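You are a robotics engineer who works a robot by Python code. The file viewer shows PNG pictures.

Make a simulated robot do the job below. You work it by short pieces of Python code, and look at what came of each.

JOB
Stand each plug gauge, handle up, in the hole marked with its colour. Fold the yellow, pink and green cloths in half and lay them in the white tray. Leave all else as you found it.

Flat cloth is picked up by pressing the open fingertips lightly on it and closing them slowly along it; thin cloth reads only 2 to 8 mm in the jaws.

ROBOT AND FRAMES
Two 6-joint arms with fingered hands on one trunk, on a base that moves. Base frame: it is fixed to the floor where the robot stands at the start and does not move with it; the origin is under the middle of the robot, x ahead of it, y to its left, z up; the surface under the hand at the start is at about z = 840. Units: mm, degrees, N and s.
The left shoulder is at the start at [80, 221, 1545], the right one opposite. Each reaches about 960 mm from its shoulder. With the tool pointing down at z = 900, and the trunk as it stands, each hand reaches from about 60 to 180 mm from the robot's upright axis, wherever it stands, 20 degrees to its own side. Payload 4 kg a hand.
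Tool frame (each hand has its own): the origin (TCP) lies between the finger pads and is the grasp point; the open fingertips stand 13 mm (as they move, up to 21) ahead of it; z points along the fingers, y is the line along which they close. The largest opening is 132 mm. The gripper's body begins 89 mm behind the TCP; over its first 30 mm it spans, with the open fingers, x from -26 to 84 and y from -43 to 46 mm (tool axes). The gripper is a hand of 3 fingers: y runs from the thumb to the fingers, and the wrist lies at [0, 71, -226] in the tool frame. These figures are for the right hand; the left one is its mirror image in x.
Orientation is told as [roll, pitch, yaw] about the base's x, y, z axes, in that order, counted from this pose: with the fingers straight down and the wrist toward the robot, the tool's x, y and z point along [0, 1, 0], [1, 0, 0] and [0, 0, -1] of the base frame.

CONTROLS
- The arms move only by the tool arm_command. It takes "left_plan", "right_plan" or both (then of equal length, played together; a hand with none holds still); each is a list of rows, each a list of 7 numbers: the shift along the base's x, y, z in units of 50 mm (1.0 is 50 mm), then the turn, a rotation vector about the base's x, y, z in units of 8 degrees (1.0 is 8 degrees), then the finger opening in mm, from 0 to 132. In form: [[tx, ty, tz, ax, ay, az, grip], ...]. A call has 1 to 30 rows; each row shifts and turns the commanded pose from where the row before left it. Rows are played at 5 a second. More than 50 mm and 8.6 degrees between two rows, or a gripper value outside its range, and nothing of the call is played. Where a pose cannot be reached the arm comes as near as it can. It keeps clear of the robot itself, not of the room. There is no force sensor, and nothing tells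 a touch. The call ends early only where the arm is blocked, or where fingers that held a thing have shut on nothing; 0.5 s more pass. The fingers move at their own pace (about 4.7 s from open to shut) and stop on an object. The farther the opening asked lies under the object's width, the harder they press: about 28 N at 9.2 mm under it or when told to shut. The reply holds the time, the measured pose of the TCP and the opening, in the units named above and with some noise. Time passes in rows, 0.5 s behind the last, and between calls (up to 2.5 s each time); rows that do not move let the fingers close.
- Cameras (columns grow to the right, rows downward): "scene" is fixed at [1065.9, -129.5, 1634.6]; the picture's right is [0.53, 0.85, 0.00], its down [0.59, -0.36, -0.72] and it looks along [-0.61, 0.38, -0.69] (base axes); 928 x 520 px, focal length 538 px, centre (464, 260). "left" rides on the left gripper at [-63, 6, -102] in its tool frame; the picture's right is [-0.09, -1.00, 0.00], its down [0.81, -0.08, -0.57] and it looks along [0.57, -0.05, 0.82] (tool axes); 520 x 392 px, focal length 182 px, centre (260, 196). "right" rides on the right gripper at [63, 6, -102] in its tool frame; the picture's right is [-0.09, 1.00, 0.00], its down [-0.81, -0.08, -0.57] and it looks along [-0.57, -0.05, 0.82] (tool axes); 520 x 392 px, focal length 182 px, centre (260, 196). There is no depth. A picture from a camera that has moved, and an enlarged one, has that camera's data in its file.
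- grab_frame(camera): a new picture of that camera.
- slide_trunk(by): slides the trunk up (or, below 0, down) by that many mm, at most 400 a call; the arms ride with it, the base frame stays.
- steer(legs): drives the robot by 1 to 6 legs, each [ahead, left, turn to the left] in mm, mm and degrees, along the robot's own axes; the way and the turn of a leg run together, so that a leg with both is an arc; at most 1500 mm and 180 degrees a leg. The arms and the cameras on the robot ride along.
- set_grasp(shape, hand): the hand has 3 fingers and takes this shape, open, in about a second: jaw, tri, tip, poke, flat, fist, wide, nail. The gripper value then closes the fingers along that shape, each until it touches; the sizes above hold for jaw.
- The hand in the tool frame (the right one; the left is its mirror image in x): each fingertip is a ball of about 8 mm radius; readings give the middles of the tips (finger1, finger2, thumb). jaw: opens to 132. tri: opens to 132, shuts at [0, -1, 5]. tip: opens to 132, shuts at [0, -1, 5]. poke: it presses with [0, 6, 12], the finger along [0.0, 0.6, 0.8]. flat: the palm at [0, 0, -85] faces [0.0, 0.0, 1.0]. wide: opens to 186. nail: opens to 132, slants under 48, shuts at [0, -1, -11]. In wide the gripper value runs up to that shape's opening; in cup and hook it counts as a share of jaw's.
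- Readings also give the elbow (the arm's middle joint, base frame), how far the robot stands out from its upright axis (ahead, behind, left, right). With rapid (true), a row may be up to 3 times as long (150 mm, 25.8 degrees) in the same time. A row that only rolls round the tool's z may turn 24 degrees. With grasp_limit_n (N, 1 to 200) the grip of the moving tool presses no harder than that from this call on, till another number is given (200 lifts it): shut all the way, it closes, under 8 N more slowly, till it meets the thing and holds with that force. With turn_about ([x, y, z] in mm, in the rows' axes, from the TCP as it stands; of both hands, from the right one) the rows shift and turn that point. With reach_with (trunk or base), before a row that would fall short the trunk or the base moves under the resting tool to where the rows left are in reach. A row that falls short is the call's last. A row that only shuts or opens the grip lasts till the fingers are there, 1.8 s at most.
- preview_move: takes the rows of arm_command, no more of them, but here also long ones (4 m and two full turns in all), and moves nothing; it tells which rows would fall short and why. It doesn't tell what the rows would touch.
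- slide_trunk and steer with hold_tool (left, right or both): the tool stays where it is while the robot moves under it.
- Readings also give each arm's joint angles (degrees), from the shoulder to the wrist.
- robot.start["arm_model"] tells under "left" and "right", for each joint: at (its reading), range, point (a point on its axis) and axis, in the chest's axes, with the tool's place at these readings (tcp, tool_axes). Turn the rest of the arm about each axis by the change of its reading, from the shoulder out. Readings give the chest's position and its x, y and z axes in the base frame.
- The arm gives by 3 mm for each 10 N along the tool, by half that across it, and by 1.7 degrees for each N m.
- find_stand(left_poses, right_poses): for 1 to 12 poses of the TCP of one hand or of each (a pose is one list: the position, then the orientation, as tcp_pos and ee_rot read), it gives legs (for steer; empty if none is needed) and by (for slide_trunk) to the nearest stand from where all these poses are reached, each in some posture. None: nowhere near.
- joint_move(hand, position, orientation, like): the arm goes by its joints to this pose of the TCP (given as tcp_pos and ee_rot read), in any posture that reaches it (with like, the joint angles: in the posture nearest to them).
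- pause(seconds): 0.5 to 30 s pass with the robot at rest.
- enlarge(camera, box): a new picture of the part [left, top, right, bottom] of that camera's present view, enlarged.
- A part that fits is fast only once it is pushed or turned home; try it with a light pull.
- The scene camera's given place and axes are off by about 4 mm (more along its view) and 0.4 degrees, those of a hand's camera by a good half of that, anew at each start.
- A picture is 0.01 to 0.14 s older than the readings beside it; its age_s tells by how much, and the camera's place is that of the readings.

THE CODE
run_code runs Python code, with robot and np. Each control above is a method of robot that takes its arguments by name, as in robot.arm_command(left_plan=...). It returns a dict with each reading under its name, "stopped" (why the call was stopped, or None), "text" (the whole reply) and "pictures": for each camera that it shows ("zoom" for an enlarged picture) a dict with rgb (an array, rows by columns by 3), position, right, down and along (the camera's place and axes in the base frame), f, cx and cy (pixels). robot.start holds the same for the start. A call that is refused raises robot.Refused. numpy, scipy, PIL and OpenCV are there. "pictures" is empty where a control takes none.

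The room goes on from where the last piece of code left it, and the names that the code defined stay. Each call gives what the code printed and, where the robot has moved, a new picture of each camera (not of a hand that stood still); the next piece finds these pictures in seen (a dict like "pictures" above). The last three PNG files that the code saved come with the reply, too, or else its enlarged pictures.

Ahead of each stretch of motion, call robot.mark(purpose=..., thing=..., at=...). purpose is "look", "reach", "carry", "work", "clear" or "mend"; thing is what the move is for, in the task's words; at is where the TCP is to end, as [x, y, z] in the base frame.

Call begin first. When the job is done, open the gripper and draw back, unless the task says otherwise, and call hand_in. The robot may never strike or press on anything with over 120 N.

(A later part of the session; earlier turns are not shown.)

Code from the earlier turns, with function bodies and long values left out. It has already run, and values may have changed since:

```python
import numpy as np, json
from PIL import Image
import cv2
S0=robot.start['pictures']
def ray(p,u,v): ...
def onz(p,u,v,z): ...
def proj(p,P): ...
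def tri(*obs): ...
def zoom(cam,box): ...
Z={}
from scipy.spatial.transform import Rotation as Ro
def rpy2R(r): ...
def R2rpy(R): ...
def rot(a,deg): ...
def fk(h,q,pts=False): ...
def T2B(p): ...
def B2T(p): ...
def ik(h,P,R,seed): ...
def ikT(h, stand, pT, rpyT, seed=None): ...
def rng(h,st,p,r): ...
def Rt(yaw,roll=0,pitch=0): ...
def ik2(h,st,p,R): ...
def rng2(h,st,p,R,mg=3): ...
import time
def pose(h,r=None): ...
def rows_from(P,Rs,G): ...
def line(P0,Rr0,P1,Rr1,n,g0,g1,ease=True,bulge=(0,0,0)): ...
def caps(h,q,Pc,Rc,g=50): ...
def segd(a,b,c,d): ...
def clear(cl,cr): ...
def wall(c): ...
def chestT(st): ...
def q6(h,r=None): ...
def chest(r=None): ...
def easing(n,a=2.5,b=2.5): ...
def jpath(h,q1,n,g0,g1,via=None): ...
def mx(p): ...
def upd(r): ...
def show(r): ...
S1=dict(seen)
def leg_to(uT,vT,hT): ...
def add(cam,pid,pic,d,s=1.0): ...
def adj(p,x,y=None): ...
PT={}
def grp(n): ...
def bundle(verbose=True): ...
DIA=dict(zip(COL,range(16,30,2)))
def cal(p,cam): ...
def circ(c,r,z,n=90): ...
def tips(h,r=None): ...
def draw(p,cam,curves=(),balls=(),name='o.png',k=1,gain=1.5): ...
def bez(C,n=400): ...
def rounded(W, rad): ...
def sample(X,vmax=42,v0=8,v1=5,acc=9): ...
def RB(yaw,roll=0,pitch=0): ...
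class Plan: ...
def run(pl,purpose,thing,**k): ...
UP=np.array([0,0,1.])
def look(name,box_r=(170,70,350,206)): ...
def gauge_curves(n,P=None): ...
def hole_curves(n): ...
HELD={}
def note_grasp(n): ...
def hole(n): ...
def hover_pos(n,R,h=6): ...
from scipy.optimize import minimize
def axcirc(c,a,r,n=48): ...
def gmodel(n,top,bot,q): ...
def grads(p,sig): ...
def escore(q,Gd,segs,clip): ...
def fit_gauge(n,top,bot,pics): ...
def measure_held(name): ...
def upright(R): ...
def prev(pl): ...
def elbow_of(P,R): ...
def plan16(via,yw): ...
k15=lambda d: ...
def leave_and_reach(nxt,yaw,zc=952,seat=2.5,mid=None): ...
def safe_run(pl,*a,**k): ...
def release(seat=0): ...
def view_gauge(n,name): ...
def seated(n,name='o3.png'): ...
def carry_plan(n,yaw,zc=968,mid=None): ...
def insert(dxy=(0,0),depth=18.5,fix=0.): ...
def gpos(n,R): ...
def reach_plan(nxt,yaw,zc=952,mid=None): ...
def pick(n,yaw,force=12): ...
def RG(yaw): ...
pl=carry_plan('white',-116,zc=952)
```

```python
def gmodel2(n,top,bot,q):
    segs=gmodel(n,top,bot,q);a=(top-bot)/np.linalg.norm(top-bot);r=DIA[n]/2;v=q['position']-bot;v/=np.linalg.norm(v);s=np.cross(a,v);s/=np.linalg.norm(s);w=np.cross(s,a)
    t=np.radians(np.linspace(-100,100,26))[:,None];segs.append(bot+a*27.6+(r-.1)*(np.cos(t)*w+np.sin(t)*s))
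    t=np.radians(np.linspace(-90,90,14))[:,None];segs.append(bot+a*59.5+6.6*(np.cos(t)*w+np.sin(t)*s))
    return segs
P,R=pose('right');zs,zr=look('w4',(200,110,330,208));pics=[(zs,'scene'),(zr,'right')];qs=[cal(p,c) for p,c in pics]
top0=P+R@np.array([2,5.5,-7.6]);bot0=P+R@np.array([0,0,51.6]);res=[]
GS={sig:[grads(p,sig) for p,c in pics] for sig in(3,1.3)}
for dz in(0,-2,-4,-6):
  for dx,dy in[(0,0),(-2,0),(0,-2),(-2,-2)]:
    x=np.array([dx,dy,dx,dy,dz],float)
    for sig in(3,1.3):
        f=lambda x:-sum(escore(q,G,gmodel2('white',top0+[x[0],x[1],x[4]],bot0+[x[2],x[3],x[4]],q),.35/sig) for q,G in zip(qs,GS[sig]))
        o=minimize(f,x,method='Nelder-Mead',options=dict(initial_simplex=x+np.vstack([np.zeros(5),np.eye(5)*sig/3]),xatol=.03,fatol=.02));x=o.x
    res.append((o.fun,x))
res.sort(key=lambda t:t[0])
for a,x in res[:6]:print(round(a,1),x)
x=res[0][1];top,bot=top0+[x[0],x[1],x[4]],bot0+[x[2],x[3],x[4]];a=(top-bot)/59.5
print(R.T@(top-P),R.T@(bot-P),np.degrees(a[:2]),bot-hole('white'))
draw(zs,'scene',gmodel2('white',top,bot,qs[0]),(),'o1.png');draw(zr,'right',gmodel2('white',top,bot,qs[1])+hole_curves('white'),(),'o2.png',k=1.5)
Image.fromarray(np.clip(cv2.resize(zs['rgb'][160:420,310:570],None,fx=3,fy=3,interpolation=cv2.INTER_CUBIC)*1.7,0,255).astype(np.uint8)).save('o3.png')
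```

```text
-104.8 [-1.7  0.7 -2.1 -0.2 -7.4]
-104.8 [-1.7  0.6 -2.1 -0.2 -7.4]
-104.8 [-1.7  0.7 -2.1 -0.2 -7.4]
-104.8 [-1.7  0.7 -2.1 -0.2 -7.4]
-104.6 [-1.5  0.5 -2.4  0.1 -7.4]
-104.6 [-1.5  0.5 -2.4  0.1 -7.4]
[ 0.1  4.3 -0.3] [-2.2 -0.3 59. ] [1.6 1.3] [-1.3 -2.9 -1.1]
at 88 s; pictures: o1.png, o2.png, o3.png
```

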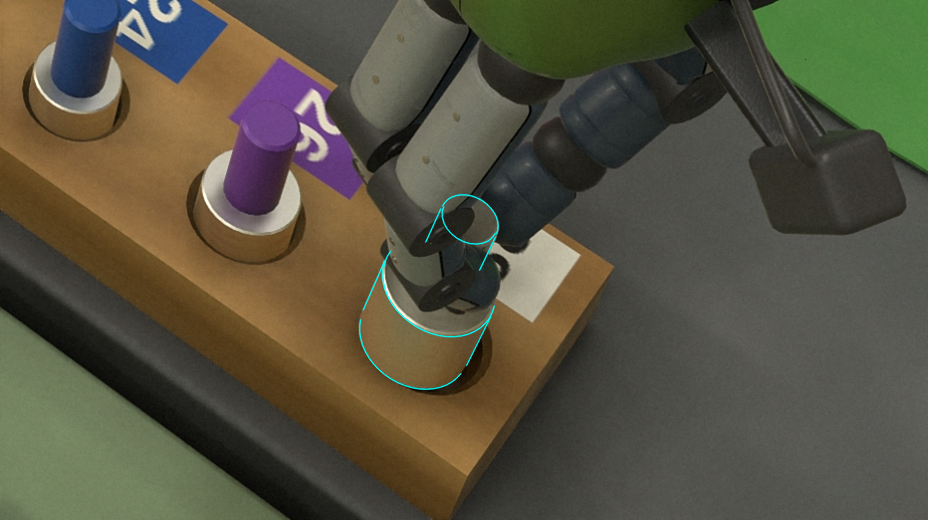

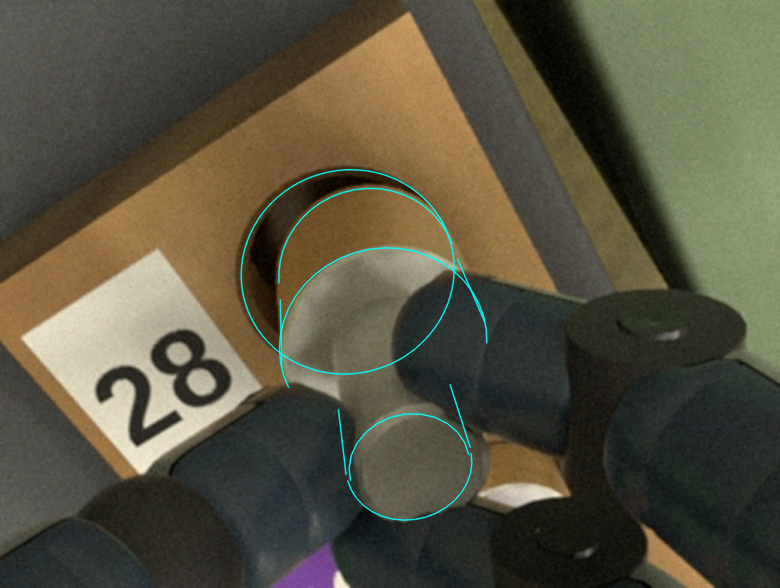

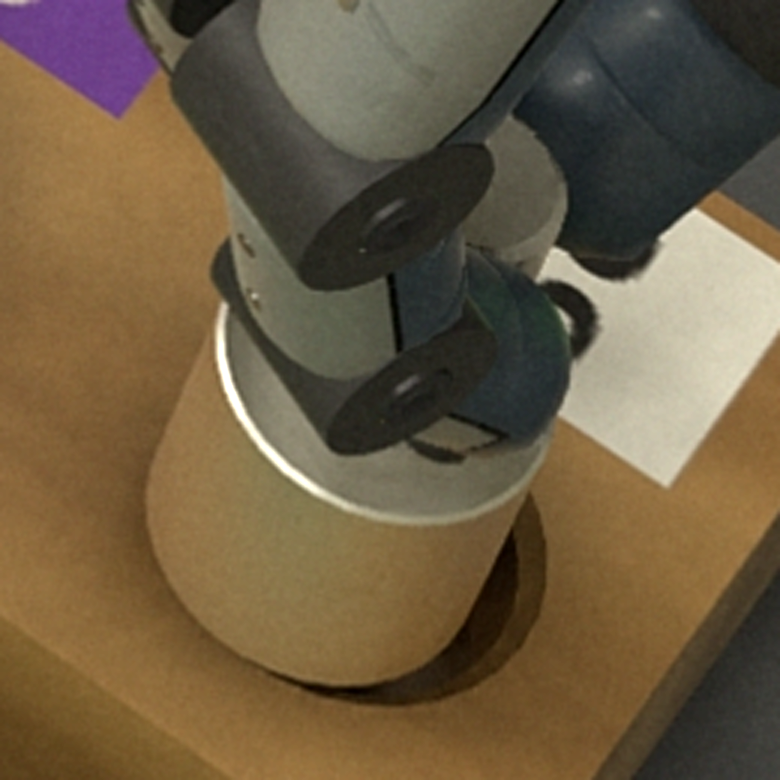

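```python
HELD['top']=R.T@(top+[0,-.5,.7]-P);HELD['bot']=R.T@(bot+[0,0,.7]-P)
R1=Ro.from_rotvec(Ro.from_matrix(upright(R)@R.T).as_rotvec()*.7).as_matrix()@R
H=hole('white')-R1@HELD['bot']+[0,.3,0]
pl=Plan('right',0).go([H],R=R1,vmax=2,v0=2,v1=2).go([H-UP*6],vmax=3,v0=3,v1=3);print(np.array(pl.P)-P)
r=safe_run(pl,'carry','white plug gauge')
P,R=pose('right');zs,zr=look('w5',(200,110,330,208));top,bot=P+R@HELD['top'],P+R@HELD['bot']
draw(zs,'scene',gmodel2('white',top,bot,cal(zs,'scene'))[3:],(),'o1.png');draw(zr,'right',gmodel2('white',top,bot,cal(zr,'right'))[3:]+hole_curves('white'),(),'o2.png',k=1.5);
```

```text
[[ 0.   0.   0. ]
 [ 0.1  1.3  0.3]
 [ 0.1  2.6  0.5]
 [ 0.1  2.6 -2.5]
 [ 0.1  2.6 -5.5]]
carry white plug gauge rows 4 t 89.0 stop None T [884.5  43.4 920.2] err [-0.3  0.5 -0.9] [-0.   0.2 -0. ] w 4.1 [[12.9, 11.6, 5.1], [-11.9, 3.5, 1.6], [0.0, -7.6, 2.3]] chest z 1545.1
at 89 s; pictures: scene, right, o1.png, o2.png
```

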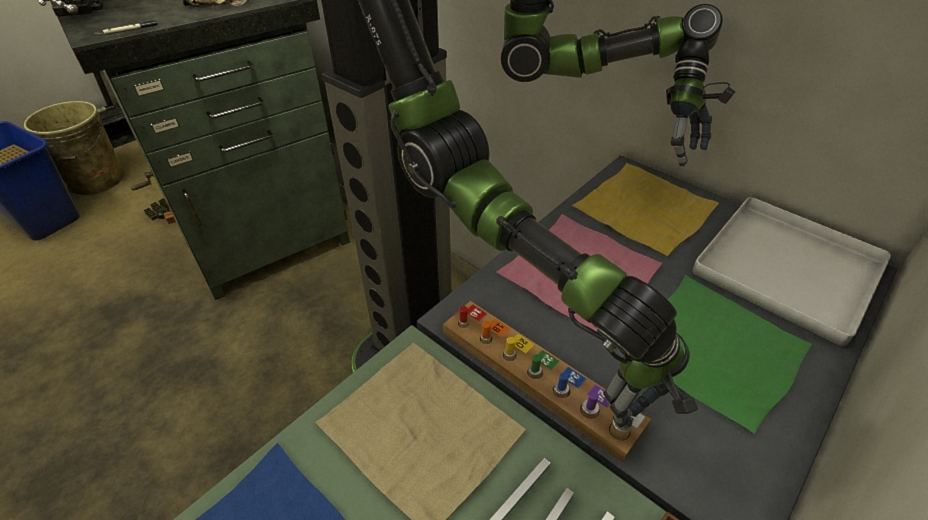

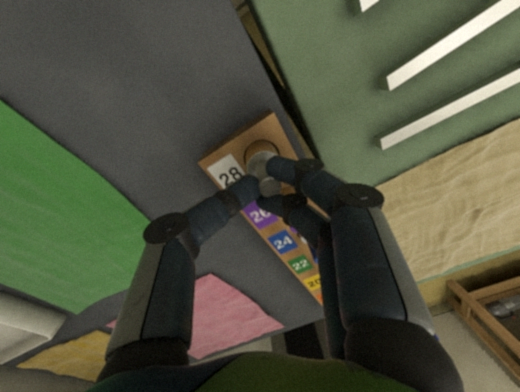

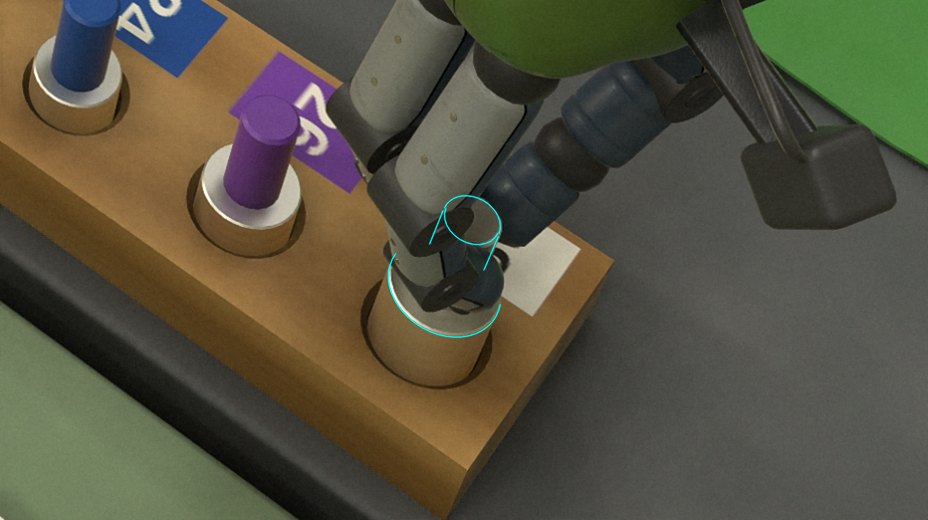

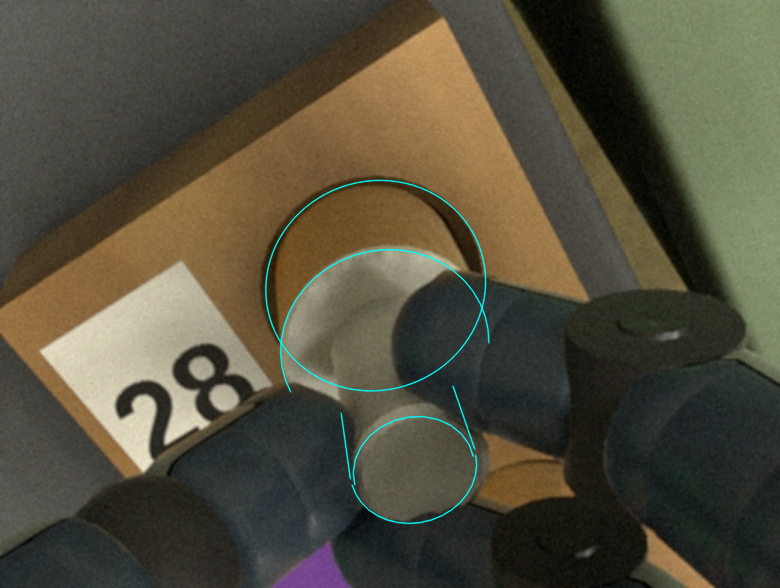

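```python
P,R=pose('right')
r=safe_run(Plan('right',0).go([P+[0,-.3,-11.5]],vmax=5,v0=5,v1=3),'carry','white plug gauge')
release();seated('white')
Z['cl_y']=zoom('scene',[560,150,730,260]);Z['cl_t']=zoom('scene',[680,180,910,350])
```

```text
carry white plug gauge rows 3 t 89.9 stop None T [883.9  43.5 908.9] err [-0.6  0.2  0.2] [-0.  0. -0.] w 4.1 [[12.9, 11.6, 5.1], [-11.9, 3.5, 1.6], [0.0, -7.6, 2.3]] chest z 1545.1
clear white plug gauge rows 1 t 91.4 stop None T [884.   43.7 909.4] err [0.  0.2 0.5] [0. 0. 0.] w 29.2 [[11.7, 23.3, 4.5], [-12.0, 21.7, 4.7], [0.3, -24.0, 3.5]] chest z 1545.1
at 91 s; pictures: scene, right, o3.png
```

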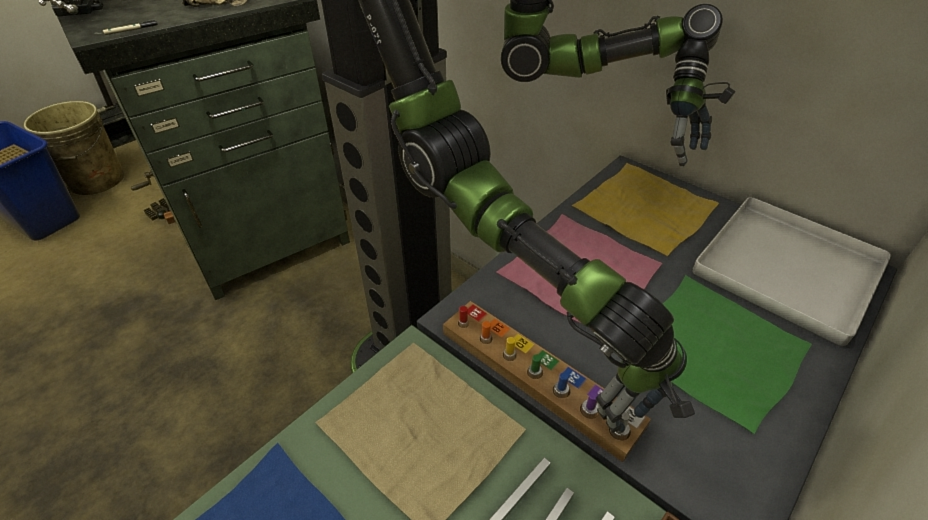

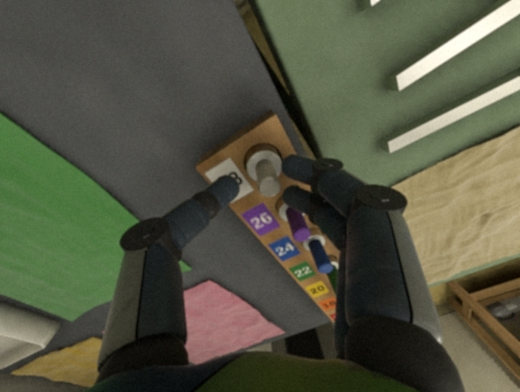

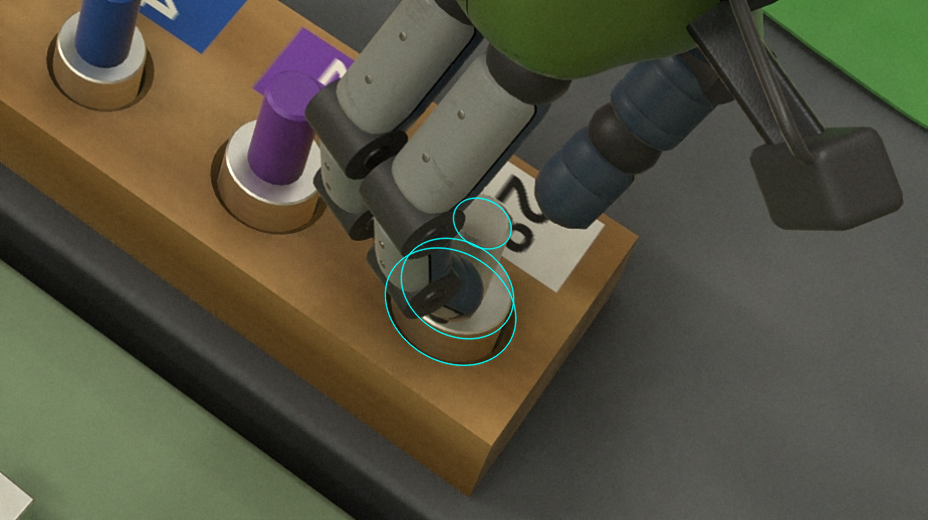

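```python
Z['t1']=zoom('scene',[720,180,874,266]);Z['t2']=zoom('scene',[774,235,928,350]);Z['t3']=zoom('left',[120,0,400,130])
```

```text
at 91 s; pictures: 227_zoom.png, 228_zoom.png, 229_zoom.png
```

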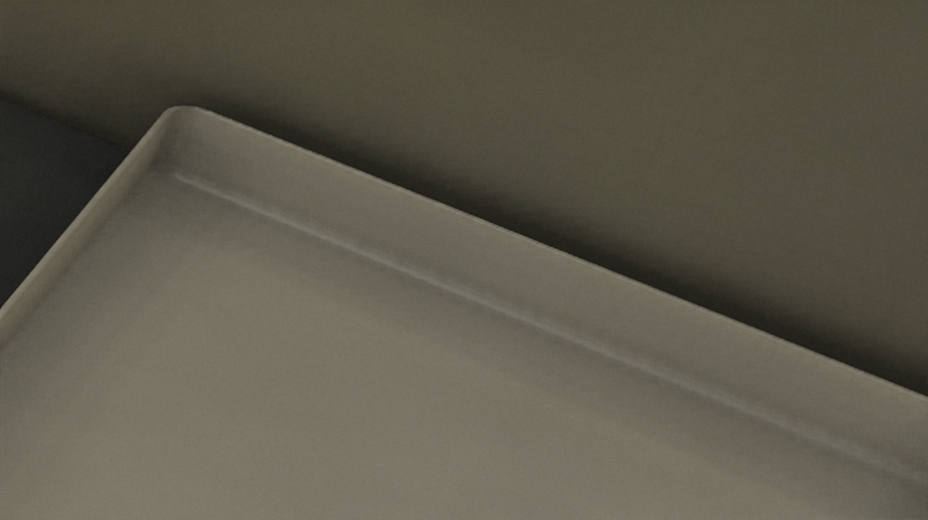

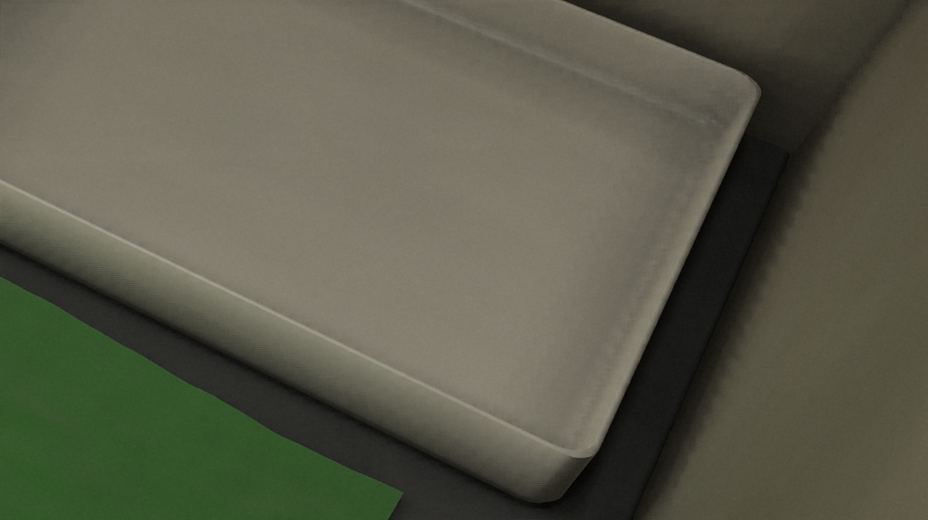

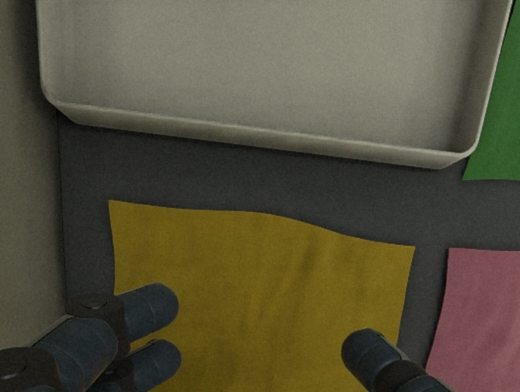

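```python
cs=lambda k:cal(Z[k],'scene');cl_=lambda k:cal(Z[k],'left')
X,e=tri((cs('t1'),175,106),(cl_('t3'),45,97));print('rim NL',B2T(X),e)
X,e=tri((cs('s2'),642,218),(cl_('t3'),470,152));print('rim NR',B2T(X),e)
zr_=877
print('left rim',[B2T(onz(cs('t1'),*uv,zr_)) for uv in[(220,113),(900,386)]],[B2T(onz(cs('t2'),*uv,zr_)) for uv in[(740,70)]],[B2T(onz(cl_('t3'),*uv,zr_)) for uv in[(37,5),(40,70)]])
print('right rim',[B2T(onz(cs('t2'),*uv,zr_)) for uv in[(10,187),(560,453)]],[B2T(onz(cl_('t3'),*uv,zr_)) for uv in[(515,5),(480,135)]])
print('near rim',[B2T(onz(cl_('t3'),*uv,zr_)) for uv in[(80,107),(440,153)]],[B2T(onz(cs('t1'),*uv,zr_)) for uv in[(155,121),(5,305)]])
print('far rim',[B2T(onz(cs('t2'),*uv,zr_)) for uv in[(758,103),(602,440)]])
print('floor left',[B2T(onz(cs('t1'),*uv,847)) for uv in[(180,177),(900,470)]],B2T(onz(cs('t2'),718,123,847)))
print('outer bottom',[B2T(onz(cs('t2'),*uv,842.3)) for uv in[(10,249),(520,500)]],[B2T(onz(cl_('t3'),*uv,842.3)) for uv in[(80,124),(430,168)]])
print('table edge',[B2T(onz(cl_('t3'),*uv,842.3)) for uv in[(60,130),(64,280)]],[B2T(onz(cs('t2'),*uv,842.3)) for uv in[(789,155),(636,510)]])
PT['g2']=onz(cs('t2'),404,492,845);PT['g3']=onz(cal(Z['g'],'scene'),594,353,845);PT['p3']=onz(cal(Z['p2s'],'scene'),0,0,845)
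PT['p3']=onz(cal(Z['gr3s'],'scene'),857,108,845)
for c in 'ypg': print(c,[B2T(PT[c+str(i)]) for i in(1,2,3,4)])
print('wall',B2T(onz(cal(S0['left'],'left'),260,116,0)),B2T(onz(cal(S0['left'],'left'),519,57,0)),B2T(onz(cal(Z['r2'],'right'),35,255,0)))
p=cal(Z['f'],'scene');print('column foot',[[onz(p,*uv,z) for uv in[(320,353),(469,287)]] for z in(150,200,250)])
```

```text
rim NL [812.5 757.4 875.6] [array([ 4.2, -1.1]), array([1.8, 2.7])]
rim NR [811.9 471.2 876. ] [array([2.8, 0.4]), array([-0.1,  1.4])]
left rim [array([826.5, 760.3, 877. ]), array([1061.9,  757.6,  877. ])] [array([1093.7,  758.2,  877. ])] [array([861.1, 759.1, 877. ]), array([827.8, 759.8, 877. ])]
right rim [array([872.3, 464.5, 877. ]), array([1092.9,  462.4,  877. ])] [array([895.5, 464.9, 877. ]), array([823.3, 467.7, 877. ])]
near rim [array([810.3, 735.8, 877. ]), array([809.6, 492.8, 877. ])] [array([809.7, 738.9, 877. ]), array([810.1, 595.4, 877. ])]
far rim [array([1104.9,  738.8,  877. ]), array([1103.5,  480.3,  877. ])]
floor left [array([823.7, 755.9, 847. ]), array([1076.3,  755.7,  847. ])] [1099.   757.7  847. ]
outer bottom [array([882.7, 467.6, 842.3]), array([1092.5,  466.7,  842.3])] [array([811.4, 752. , 842.3]), array([810.4, 481.6, 842.3])]
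table edge [array([805.9, 766.8, 842.3]), array([696.2, 769.9, 842.3])] [array([1129.4,  762.4,  842.3]), array([1128.9,  491.9,  842.3])]
y [array([508.8, 743.1, 844.7]), array([759.4, 734.8, 845.4]), array([750.8, 482. , 845.8]), array([499.5, 493.6, 845.7])]
p [array([501.3, 451.4, 846.2]), array([752.9, 453. , 845.3]), array([755.8, 205.4, 845. ]), array([505.3, 202.3, 844.9])]
g [array([804.5, 454.4, 844. ]), array([1055.8,  437.2,  845. ]), array([1042.2,  189.8,  845. ]), array([791.7, 205.3, 846.5])]
wall [490.6 790.4   0. ] [-798.3  782.7    0. ] [1116.6  779.9    0. ]
column foot [[array([-150.2, -129.3,  150. ]), array([-148.7,  154.9,  150. ])], [array([-109.3, -129.3,  200. ]), array([-107.8,  145.3,  200. ])], [array([ -68.4, -129.3,  250. ]), array([-66.9, 135.8, 250. ])]]
at 91 s; pictures: none, as the robot has not moved
```

```python
def aik(h,P,R):
    # fast analytic IK (chest frame): returns joint angles (approx.) and points
    sy=217.3 if h=='left' else -224.4;S=np.array([76.,sy,0.3]);W=P+R@[0,70.7,-225.6];d=W-S;r=np.hypot(d[0],d[1]);psi=np.arctan2(d[1],d[0]);D=np.hypot(r,d[2])
    l1,l2=377.,344.2
    if D>l1+l2-.01 or D<200: return None
    al=np.arctan2(r,-d[2]);b1=np.arccos((l1*l1+D*D-l2*l2)/(2*l1*D));b2=np.arccos((l2*l2+D*D-l1*l1)/(2*l2*D))
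    t1=al-b1;t2=al+b2;e=np.array([np.cos(psi),np.sin(psi),0]);n=np.array([-np.sin(psi),np.cos(psi),0]);dirv=lambda t:e*np.sin(t)-UP*np.cos(t)
    E=S+l1*dirv(t1);tf=t2+np.radians(6.2);f=dirv(tf);q2=np.degrees(t1)-5.9;q4=np.degrees(tf)-q2
    a=R@[0,-.641,.767];j6=np.degrees(np.arccos(a@f));ax=np.cross(f,a);ax/=np.linalg.norm(ax);j5=np.degrees(np.arctan2(np.cross(n,ax)@f,n@ax));x=R[:,0];j7=np.degrees(np.arctan2(np.cross(ax,x)@a,ax@x))
    return dict(psi=np.degrees(psi),q2=q2,q4=q4,j5=j5,j6=j6,j7=j7,S=S,E=E,W=W,F=W-f*233,P=P,R=R)
for h in('left','right'):
    Pc,Rc=chest();P,R=pose(h);s=aik(h,Rc.T@(P-Pc),Rc.T@R);print({k:np.round(v,1) for k,v in s.items() if k not in'SEWFPR'},q6(h))
def acaps(h,s,Pc,Rc,g):
    W=lambda p:Rc@p+Pc;sx=1 if h=='right' else -1;t=lambda x,y,z:W(s['P']+s['R']@np.array([x*sx,y,z]))
    return dict(up=(W(s['S']),W(s['E']),62),fore=(W(s['F']),W(s['W']),48),elb=(W(s['E']),W(s['F']),62),wrist=(W(s['W']),W(s['W']),64),palm=(W(s['W']),t(0,0,-115),46),cam=(t(63,6,-102),t(63,6,-110),24),
                fin=(t(0,g/2+8,0),t(0,g/4+40,-45),22),thumb=(t(0,-g/2-8,3),t(0,-g/4-40,-55),13))
CL={}
for c,(a,b,cc,d) in dict(y=('y1','y2','y3','y4'),p=('p1','p2','p3','p4'),g=('g1','g2','g3','g4')).items():
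    A,B,C,D=[B2T(PT[k]) for k in(a,b,cc,d)];far=(B+C)/2;near=(A+D)/2;CL[c]=((far+near)/2,np.degrees(np.arctan2(*(far-near)[[1,0]])));print(c,CL[c])
HS=90
def two(c,ang,roll,pitch,hs=HS):
    Rz=rot([0,0,1],ang);d=Rz@[hs,0,0];c=np.array(c,float)
    return {'left':(c+d,Rz@Rt(90,roll,pitch)),'right':(c-d,Rz@Rt(-90,roll,pitch))}
def keyposes(c,vend,pitch):
    (u,v,_),a=CL[c]
    K=[((u,v,855),a,0,0),((u,v,915),a,0,0),((u+(957-u)*.25,v+(vend+110-v)*.15,990),a,10,pitch*.7),((u+(957-u)*.6,v+(vend+110-v)*.6,1005),0,20,pitch),((957,vend+105,975),0,25,pitch),((957,vend,878),0,30,pitch),((957,vend-35,940),0,25,pitch)]
    return [two(*k) for k in K]
def evalpose(tp,st,full=True,g=40):
    Pc,Rc=chestT(st);S={};m={}
    for h in tp:
        s=aik(h,Rc.T@(tp[h][0]-Pc),Rc.T@tp[h][1])
        if s is None: return {'reach':-50}
        S[h]=s;m[h[0]+'j6']=(115-s['j6'])*3;m[h[0]+'j7']=(172-abs(s['j7']))*3;m[h[0]+'q4']=min(s['q4']-22,147-s['q4'])*2
        E=s['E'];m[h[0]+'body']=np.hypot(max(E[0]+60,0),max(abs(E[1])-140,0))-45
    if full:
        C={h:acaps(h,S[h],Pc,Rc,g) for h in S};m['arms']=clear(C['left'],C['right'])[0]
        m['wall']=min(785-max(a[0][1],a[1][1])-a[2] for a in C['left'].values())+10
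        m['low']=min(min(a[0][2],a[1][2])-a[2]-915 for h in C for k,a in C[h].items() if k in('up','fore','elb'))
    return m
def evalst(c,vend,pitch,st,full=True):
    w=(1e9,)
    for i,tp in enumerate(keyposes(c,vend,pitch)):
        m=evalpose(tp,st,full);k=min(m,key=m.get);w=min(w,(round(m[k]),k,i))
    return w
t0=time.time();out=[]
for pitch in(0,-12):
  for u in(300,340,380,420):
    for v in(380,420,460):
      for hd in(-20,-10,0,10,20):
        r_=[]
        for c,ve in(('y',625),('p',530),('g',580)):
            b=max((evalst(c,ve,pitch,(u,v,hd,z),False),z) for z in range(1300,1590,35))
            r_.append((evalst(c,ve,pitch,(u,v,hd,b[1])) if b[0][0]>0 else b[0],b[1]))
        out.append((min(x[0][0] for x in r_),pitch,u,v,hd,r_))
out.sort(key=lambda t:-t[0]);print(time.time()-t0)
for o in out[:12]:print(o)
for o in [o for o in out if o[1]==0][:5]:print(o)
```

```text
{'psi': np.float64(31.9), 'q2': np.float64(-5.5), 'q4': np.float64(112.4), 'j5': np.float64(-46.0), 'j6': np.float64(109.0), 'j7': np.float64(-65.8)} [  31.8   -6.1  113.2   46.2 -109.    66.1]
{'psi': np.float64(-6.4), 'q2': np.float64(24.7), 'q4': np.float64(58.2), 'j5': np.float64(33.7), 'j6': np.float64(71.4), 'j7': np.float64(101.7)} [  6.8  24.1  59.4  33.8 -72.1 101.6]
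y (array([629.6, 613.4, 845.4]), np.float64(-2.2623760854169164))
p (array([628.8, 328. , 845.3]), np.float64(0.5482601740542231))
g (array([923.6, 321.7, 845.1]), np.float64(-3.7209882732020283))
7.592919826507568
(-9, -12, 380, 460, 10, [((-4, 'rj7', 1), 1510), ((-9, 'rbody', 1), 1475), ((-3, 'rj6', 1), 1335)])
(-13, 0, 420, 380, -10, [((-13, 'lbody', 1), 1545), ((-7, 'arms', 3), 1545), ((-13, 'arms', 4), 1545)])
(-15, 0, 420, 460, -10, [((-5, 'lbody', 1), 1580), ((15, 'arms', 4), 1545), ((-15, 'arms', 4), 1510)])
(-16, 0, 420, 380, 0, [((-11, 'rj7', 1), 1545), ((-16, 'arms', 3), 1510), ((-16, 'arms', 4), 1510)])
(-20, -12, 380, 380, 20, [((-20, 'rj7', 1), 1440), ((-7, 'rq4', 2), 1440), ((-1, 'rj6', 1), 1300)])
(-22, 0, 380, 380, -10, [((-4, 'lj6', 2), 1510), ((-22, 'arms', 3), 1510), ((-17, 'arms', 4), 1510)])
(-23, 0, 340, 460, -20, [((-23, 'lj6', 3), 1440), ((-13, 'arms', 4), 1475), ((-23, 'arms', 4), 1475)])
(-23, 0, 380, 460, 10, [((-7, 'rj7', 1), 1440), ((-23, 'rq4', 2), 1370), ((-3, 'rj6', 1), 1335)])
(-25, -12, 420, 420, -10, [((-25, 'lbody', 1), 1580), ((20, 'arms', 4), 1580), ((-19, 'arms', 4), 1510)])
(-26, -12, 420, 460, -10, [((-5, 'lbody', 1), 1580), ((27, 'arms', 4), 1580), ((-26, 'arms', 4), 1475)])
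(-27, 0, 420, 420, 0, [((-9, 'rj7', 1), 1545), ((0, 'arms', 3), 1510), ((-27, 'arms', 4), 1475)])
(-27, -12, 420, 380, -10, [((-13, 'lbody', 1), 1545), ((12, 'arms', 4), 1580), ((-27, 'arms', 4), 1510)])
(-13, 0, 420, 380, -10, [((-13, 'lbody', 1), 1545), ((-7, 'arms', 3), 1545), ((-13, 'arms', 4), 1545)])
(-15, 0, 420, 460, -10, [((-5, 'lbody', 1), 1580), ((15, 'arms', 4), 1545), ((-15, 'arms', 4), 1510)])
(-16, 0, 420, 380, 0, [((-11, 'rj7', 1), 1545), ((-16, 'arms', 3), 1510), ((-16, 'arms', 4), 1510)])
(-22, 0, 380, 380, -10, [((-4, 'lj6', 2), 1510), ((-22, 'arms', 3), 1510), ((-17, 'arms', 4), 1510)])
(-23, 0, 340, 460, -20, [((-23, 'lj6', 3), 1440), ((-13, 'arms', 4), 1475), ((-23, 'arms', 4), 1475)])
at 91 s; pictures: none, as the robot has not moved
```

```python
from scipy.optimize import differential_evolution
SS=np.linspace(0,1,7)[:,None]
def fclear(cl,cr):
    def pts(c):
        return np.vstack([a[0]+(a[1]-a[0])*SS for a in c.values()]),np.repeat([a[2] for a in c.values()],len(SS))
    A,ra=pts(cl);B,rb=pts(cr);return (np.sqrt(((A[:,None]-B[None])**2).sum(2))-ra[:,None]-rb[None]).min()
def evalpose(tp,st,g=40):
    Pc,Rc=chestT(st);S={};m={}
    for h in tp:
        s=aik(h,Rc.T@(tp[h][0]-Pc),Rc.T@tp[h][1])
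        if s is None:
            W=Rc.T@(tp[h][0]+tp[h][1]@[0,70.7,-225.6]-Pc)-[76,217 if h=='left' else -224,0];return {h[0]+'reach':-30-abs(np.linalg.norm(W)-720)}
        S[h]=s;m[h[0]+'j6']=(115-s['j6'])*3;m[h[0]+'j7']=(172-abs(s['j7']))*3;m[h[0]+'q4']=min(s['q4']-22,147-s['q4'])*2
        E=s['E'];m[h[0]+'body']=np.hypot(max(E[0]+60,0),max(abs(E[1])-140,0))-45+15
    C={h:acaps(h,S[h],Pc,Rc,g) for h in S};m['arms']=fclear(C['left'],C['right'])
    m['wall']=min(785-max(a[0][1],a[1][1])-a[2] for a in C['left'].values())
    m['low']=min(min(a[0][2],a[1][2])-a[2]-905 for h in C for k,a in C[h].items() if k in('up','fore','elb'))
    return m
def two(c,ang,ol,orr,hs=HS):
    Rz=rot([0,0,1],ang);d=Rz@[hs,0,0];c=np.array(c,float)
    return {'left':(c+d,Rz@Rt(90+ol[0],ol[1],ol[2])),'right':(c-d,Rz@Rt(-90+orr[0],orr[1],orr[2]))}
def keyp(c,vend,x):
    yl,yr,rl,rr,pl_,pr_=x;(u,v,_),a=CL[c];o=lambda s:((yl,rl*s,pl_*min(1,s*1.6)),(yr,rr*s,pr_*min(1,s*1.6)))
    K=[((u,v,855),a,*o(0)),((u,v,910),a,*o(.1)),((u+(957-u)*.25,v+(vend+105-v)*.15,990),a,*o(.4)),((u+(957-u)*.6,v+(vend+105-v)*.6,1000),0,*o(.7)),((957,vend+105,970),0,*o(.95)),((957,vend,878),0,*o(1)),((957,vend-20,935),0,*o(.9))]
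    return [two(*k) for k in K]
def worst(c,vend,x,st):
    w=(1e9,)
    for i,tp in enumerate(keyp(c,vend,x)):
        m=evalpose(tp,st);k=min(m,key=m.get);w=min(w,(round(m[k],1),k,i))
    return w
VE=dict(y=622,p=530,g=578)
BND=[(-18,18),(-18,18),(15,35),(15,35),(-18,5),(-18,5),(1300,1587)]
def best_for(c,st3,x0=None,it=250):
    rs=np.random.default_rng(0);lo,hi=np.array(BND).T
    x=np.array([0,8,25,25,-12,-12,1480.]) if x0 is None else np.array(x0);f=lambda x:worst(c,VE[c],x[:6],(*st3,x[6]))
    b=max(((f(np.r_[x[:6],z]),z) for z in range(1330,1590,50)));x[6]=b[1];b=b[0]
    for i in range(it):
        y=np.clip(x+(hi-lo)*rs.normal(size=7)*.18*(rs.random(7)<.5)*(1-i/it*.8),lo,hi);w=f(y)
        if w[0]>=b[0]:x,b=y,w
    return b,x
t0=time.time()
for st3 in[(380,450,0),(410,450,0),(400,440,-10),(380,450,10),(350,450,0),(400,400,0)]:
    print(st3,[best_for(c,st3,it=120) for c in 'ypg'],round(time.time()-t0))
```

```text
(380, 450, 0) [((np.float64(12.1), 'arms', 3), array([  17.2,   18. ,   28.1,   35. ,  -16.3,  -17.7, 1587. ])), ((np.float64(36.9), 'rq4', 2), array([  14.9,   18. ,   22.9,   35. ,  -11.9,  -10.9, 1538.5])), ((np.float64(10.3), 'arms', 4), array([   8.5,   13.3,   15. ,   35. ,  -14.1,  -10.8, 1437.7]))] 1
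(410, 450, 0) [((np.float64(12.1), 'arms', 3), array([  17.3,   18. ,   27.9,   35. ,  -11.1,   -7. , 1587. ])), ((np.float64(40.3), 'rq4', 2), array([   4.5,   15.7,   25.3,   35. ,  -15.2,  -15.9, 1563.8])), ((np.float64(8.1), 'arms', 4), array([   8.3,   18. ,   23.5,   35. ,  -13.3,  -14.6, 1482.7]))] 3
(400, 440, -10) [((np.float64(0.8), 'arms', 3), array([   8. ,    1.1,   20.1,   27.3,  -17.7,  -10.9, 1587. ])), ((np.float64(52.1), 'rq4', 2), array([  -3.9,  -16.2,   15. ,   30.1,  -13.9,  -14.6, 1587. ])), ((np.float64(18.2), 'lq4', 0), array([   3.5,   18. ,   20.4,   35. ,  -12.4,  -12.6, 1518.2]))] 4
(380, 450, 10) [((np.float64(8.6), 'wall', 4), array([   7.3,   18. ,   24.9,   35. ,  -18. ,   -3.7, 1551.8])), ((np.float64(19.1), 'rbody', 1), array([   4. ,   18. ,   21.7,   29. ,  -13.7,   -4. , 1500.5])), ((np.float64(7.7), 'arms', 4), array([  15.4,    5.4,   15.3,   34.9,  -16.4,    3. , 1380. ]))] 5
(350, 450, 0) [((np.float64(7.4), 'arms', 2), array([  14.7,   18. ,   22.7,   35. ,  -16.6,  -10.3, 1553.3])), ((np.float64(33.5), 'rq4', 2), array([   7.1,   18. ,   21.1,   35. ,  -15.6,  -12.2, 1514.1])), ((np.float64(7.4), 'arms', 4), array([  11.9,   -0.4,   15. ,   35. ,   -8.1,    1.8, 1389.3]))] 6
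(400, 400, 0) [((np.float64(-7.8), 'arms', 1), array([   9.2,   15.5,   27.1,   30.3,  -11.9,   -8.8, 1587. ])), ((np.float64(46.6), 'arms', 3), array([  12.4,   10.5,   17.9,   34.9,  -14.1,  -18. , 1574.8])), ((np.float64(15.2), 'arms', 4), array([   6.6,   16.4,   18.7,   35. ,  -12. ,   -7.6, 1493.7]))] 8
at 91 s; pictures: none, as the robot has not moved
```

```python
SG=-1
def two(c,ang,ol,orr,hs=HS):
    Rz=rot([0,0,1],ang);d=Rz@[hs*SG,0,0];c=np.array(c,float)
    return {'left':(c+d,Rz@Rt(90+ol[0],ol[1],ol[2])),'right':(c-d,Rz@Rt(-90+orr[0],orr[1],orr[2]))}
BND=[(-14,14),(-14,14),(20,32),(20,32),(-15,5),(-15,5),(1300,1587)]
t0=time.time()
for st3 in[(380,440,0),(340,440,0),(300,440,0),(340,420,10),(300,430,10),(300,430,20),(340,400,20),(260,430,20),(340,400,0)]:
    print(st3);
    for c in 'ypg':print('   ',c,*best_for(c,st3,it=200))
```

```text
(380, 440, 0)
    y (np.float64(-5.7), 'lbody', 0) [ -14.    -4.9   22.9   22.2  -13.8  -14.1 1458.7]
    p (np.float64(6.8), 'wall', 0) [ -14.    -6.8   20.6   22.    -8.7  -15.  1503.4]
    g (np.float64(29.1), 'lj6', 4) [  -2.9   -5.    22.4   28.9  -14.   -15.  1447.2]
(340, 440, 0)
    y (np.float64(-11.6), 'lj6', 3) [   0.   -11.6   23.7   30.4  -13.5  -14.5 1398.7]
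    p (np.float64(16.1), 'arms', 1) [  -7.9  -13.2   20.9   25.9  -10.2  -15.  1443.8]
    g (np.float64(21.5), 'arms', 1) [   8.9  -10.2   29.9   31.3  -12.3  -15.  1399.7]
(300, 440, 0)
    y (np.float64(-32.9), 'rreach', 4) [  14.   -14.    25.6   29.2  -15.   -15.  1319.8]
    p (np.float64(-1.4), 'arms', 1) [  10.3  -14.    20.1   29.1   -2.5  -15.  1384. ]
    g (np.float64(15.3), 'arms', 2) [  13.5  -13.    29.8   27.6  -13.   -14.5 1346.1]
(340, 420, 10)
    y (np.float64(10.2), 'lq4', 2) [   1.3   -4.6   27.1   22.4  -12.7  -15.  1448.9]
    p (np.float64(22.9), 'arms', 2) [  -6.7   -6.8   26.8   29.3  -13.   -15.  1468.9]
    g (np.float64(27.6), 'rq4', 5) [  -2.4   -1.5   24.7   26.   -13.7  -15.  1447.1]
(300, 430, 10)
    y (np.float64(1.5), 'lq4', 2) [  13.6   -4.1   25.9   30.5  -13.4  -14.8 1382.2]
    p (np.float64(13.8), 'arms', 1) [   0.8  -14.    20.    25.5   -5.2  -15.  1447.2]
    g (np.float64(21.8), 'arms', 1) [  10.6  -10.5   22.5   31.   -13.3  -15.  1400. ]
(300, 430, 20)
    y (np.float64(12.6), 'wall', 4) [  14.     4.3   32.    20.7  -12.4  -12.7 1400.1]
    p (np.float64(13.5), 'rq4', 5) [  -8.9  -14.    22.7   28.6    1.5  -15.  1490.1]
    g (np.float64(23.3), 'arms', 1) [  -5.4   -5.8   21.8   31.9   -5.   -15.  1446.9]
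(340, 400, 20)
    y (np.float64(12.6), 'wall', 4) [  14.     1.1   32.    21.6  -12.9  -12.8 1435.3]
    p (np.float64(30.2), 'arms', 2) [  -2.8    2.6   22.5   26.7   -7.1  -14.7 1499.7]
    g (np.float64(32.2), 'arms', 2) [  -3.9   -1.4   22.    26.8   -6.7  -12.4 1477. ]
(260, 430, 20)
    y (np.float64(9.7), 'lj6', 2) [  14.    -1.2   32.    23.9  -14.7  -14.9 1385.4]
    p (np.float64(3.9), 'arms', 1) [  -0.2  -14.    20.5   25.3   -0.4  -15.  1454.7]
    g (np.float64(18.0), 'arms', 1) [   2.9   -9.9   20.    31.9   -7.5  -15.  1399.8]
(340, 400, 0)
    y (np.float64(-34.7), 'rreach', 4) [  11.1   -4.9   29.7   30.5  -13.8  -15.  1345.3]
    p (np.float64(18.4), 'rq4', 5) [   6.7    3.2   23.6   20.   -10.3  -15.  1411.6]
    g (np.float64(25.8), 'arms', 1) [  13.6  -12.9   26.1   27.9  -15.   -15.  1377.8]
at 91 s; pictures: none, as the robot has not moved
```

```python
VE=dict(y=612,p=528,g=572)
def best_for(c,st,it=60):
    rs=np.random.default_rng(0);lo,hi=np.array([(-6,8),(-6,6),(24,32),(22,32),(-11,0),(-11,0)]).T
    x=np.array([2,0,29,25,-9,-9.]);f=lambda x:worst(c,VE[c],x,st);b=f(x)
    for i in range(it):
        y=np.clip(x+(hi-lo)*rs.normal(size=6)*.3*(rs.random(6)<.5)*(1-i/it*.7),lo,hi);w=f(y)
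        if w[0]>b[0]:x,b=y,w
    return b,x
out=[];t0=time.time()
for u in(320,350,380):
  for v in(360,390,420):
    for hd in(15,25,35):
      for z in(1430,1470,1510,1545):
        st=(u,v,hd,z);w=min(worst(c,VE[c],[2,0,29,25,-10,-10],st) for c in 'ypg');out.append((w,st))
out.sort(key=lambda t:-t[0][0])
for w,st in out[:8]:
    print(st,w)
    for c in 'ypg':print('   ',c,*best_for(c,st))
print(time.time()-t0)
```

```text
(380, 360, 25, 1510) (np.float64(19.6), 'lj6', 2)
    y (np.float64(22.1), 'wall', 4) [ 8.  -6.  32.  28.8 -9.3 -9.9]
    p (np.float64(38.9), 'rbody', 1) [ -4.3  -6.   30.3  22.  -11.  -11. ]
    g (np.float64(43.0), 'arms', 2) [ -5.9  -3.4  24.   25.6 -10.   -9.2]
(380, 390, 15, 1470) (np.float64(13.0), 'lq4', 2)
    y (np.float64(13.1), 'lq4', 2) [  1.1  -0.7  26.7  23.6 -10.8 -11. ]
    p (np.float64(33.9), 'wall', 0) [ -3.1  -0.5  28.8  28.7 -11.   -9. ]
    g (np.float64(36.2), 'arms', 1) [  0.3  -3.7  24.8  32.   -9.9 -11. ]
(380, 420, 15, 1470) (np.float64(12.4), 'lq4', 2)
    y (np.float64(13.4), 'lq4', 2) [  0.3   3.2  27.5  25.4  -9.  -11. ]
    p (np.float64(25.7), 'arms', 2) [ -5.5  -5.5  24.   32.   -8.6 -11. ]
    g (np.float64(26.4), 'arms', 1) [ -6.   -6.   24.   30.2 -10.8 -11. ]
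(350, 420, 15, 1470) (np.float64(11.4), 'arms', 2)
    y (np.float64(19.3), 'lj6', 3) [ -0.5  -0.5  30.   23.6 -11.  -11. ]
    p (np.float64(23.3), 'arms', 2) [ -5.8  -6.   24.   32.   -7.8 -11. ]
    g (np.float64(29.6), 'arms', 1) [ -5.9  -2.9  24.   29.   -9.  -11. ]
(350, 390, 25, 1470) (np.float64(9.7), 'lj6', 2)
    y (np.float64(22.1), 'wall', 4) [  8.    5.8  32.   25.  -11.   -6.9]
    p (np.float64(14.1), 'rbody', 1) [ 1.1  6.  24.  22.  -5.6 -5.6]
    g (np.float64(27.6), 'arms', 1) [ -5.7  -4.8  24.   28.5  -6.6 -11. ]
(320, 390, 25, 1470) (np.float64(9.2), 'lj6', 2)
    y (np.float64(22.1), 'wall', 4) [  8.   -3.4  32.   23.9 -11.  -11. ]
    p (np.float64(22.8), 'arms', 2) [ -2.7  -0.2  24.   28.1  -5.3 -11. ]
    g (np.float64(30.4), 'arms', 2) [ -1.5  -3.3  24.   29.1  -5.5 -11. ]
(380, 390, 25, 1510) (np.float64(5.9), 'rbody', 1)
    y (np.float64(22.1), 'wall', 4) [ 8.   6.  32.  22.  -6.6 -6.9]
    p (np.float64(9.2), 'rbody', 1) [-2.6  6.  27.2 22.  -9.2  0. ]
    g (np.float64(36.4), 'arms', 1) [ -4.3   0.4  24.   31.7  -6.3 -11. ]
(380, 390, 25, 1470) (np.float64(5.2), 'rbody', 1)
    y (np.float64(21.1), 'wall', 4) [  8.    6.   27.7  25.4  -9.1 -11. ]
    p (np.float64(8.7), 'rbody', 1) [-2.6  6.  27.2 22.  -9.2  0. ]
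    g (np.float64(24.8), 'arms', 1) [ -2.   -6.   24.7  30.2  -5.5 -11. ]
5.962461948394775
at 91 s; pictures: none, as the robot has not moved
```

```python
out=[]
for u in(380,400,420,440):
  for v in(330,345,360,375):
    for hd in(20,25,30):
      for z in(1510,1545):
        st=(u,v,hd,z);w=min(worst(c,VE[c],[2,0,29,25,-10,-10],st) for c in 'ypg');out.append((w,st))
out.sort(key=lambda t:-t[0][0])
for z in(1510,1545):
  for w,st in [o for o in out if o[1][3]==z][:3]:
    print(st,w)
    for c in 'ypg':print('   ',c,*best_for(c,st))
def foot(st,z):
    c=np.array([[240,270,0],[240,-270,0],[-290,-270,0],[-290,270,0],[240,270,0]],float)@rot([0,0,1],st[2]).T+[st[0],st[1],z]
    return np.vstack([np.linspace(T2B(a),T2B(b),10) for a,b in zip(c[:-1],c[1:])])
draw(S1['right'],'right',[foot((420,350,25),0),foot((420,350,25),250)],(),'o1.png',k=1.8,gain=2.2);
```

```text
(400, 375, 25, 1510) (np.float64(21.2), 'wall', 4)
    y (np.float64(22.1), 'wall', 4) [ 8.   6.  32.  22.  -6.6 -6.9]
    p (np.float64(27.1), 'rbody', 1) [ -4.3  -6.   30.3  22.  -11.  -11. ]
    g (np.float64(39.8), 'arms', 1) [ -6.    0.4  24.   29.8 -10.3 -10.8]
(420, 375, 25, 1510) (np.float64(21.2), 'wall', 4)
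    y (np.float64(22.1), 'wall', 4) [ 8.   6.  32.  22.  -6.6 -6.9]
    p (np.float64(32.1), 'rbody', 1) [ -4.1  -3.3  31.8  22.  -11.   -9.2]
    g (np.float64(38.9), 'arms', 1) [ -2.8  -1.4  24.2  27.1 -10.3 -11. ]
(380, 375, 25, 1510) (np.float64(21.1), 'rbody', 1)
    y (np.float64(22.1), 'wall', 4) [  7.5   4.5  32.   22.  -11.   -9.2]
    p (np.float64(23.3), 'rbody', 1) [ -4.3  -6.   30.3  22.  -11.  -11. ]
    g (np.float64(41.0), 'arms', 1) [ -5.8   1.7  24.   30.3  -9.7 -11. ]
(400, 345, 30, 1545) (np.float64(21.2), 'wall', 4)
    y (np.float64(21.9), 'wall', 4) [  2.2  -0.5  32.   22.  -11.   -9.2]
    p (np.float64(36.0), 'rbody', 2) [ -4.3  -6.   30.3  22.  -11.  -11. ]
    g (np.float64(47.1), 'arms', 2) [ -0.   -5.2  24.2  22.  -10.8  -9. ]
(420, 330, 30, 1545) (np.float64(21.2), 'wall', 4)
    y (np.float64(22.1), 'wall', 4) [  7.5   4.5  32.   22.  -11.   -9.2]
    p (np.float64(44.3), 'rq4', 2) [ 2.   0.9 28.8 25.  -9.  -9. ]
    g (np.float64(49.5), 'arms', 0) [ 8.  -4.8 29.3 23.9 -8.8 -8. ]
(420, 345, 30, 1545) (np.float64(21.2), 'wall', 4)
    y (np.float64(22.1), 'wall', 4) [ 8.   6.  32.  22.  -6.6 -6.9]
    p (np.float64(40.3), 'rbody', 2) [ -4.3  -6.   30.3  22.  -11.  -11. ]
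    g (np.float64(49.5), 'arms', 0) [  8.   -1.9  24.   23.9 -10.4  -9.4]
at 91 s; pictures: o1.png
```

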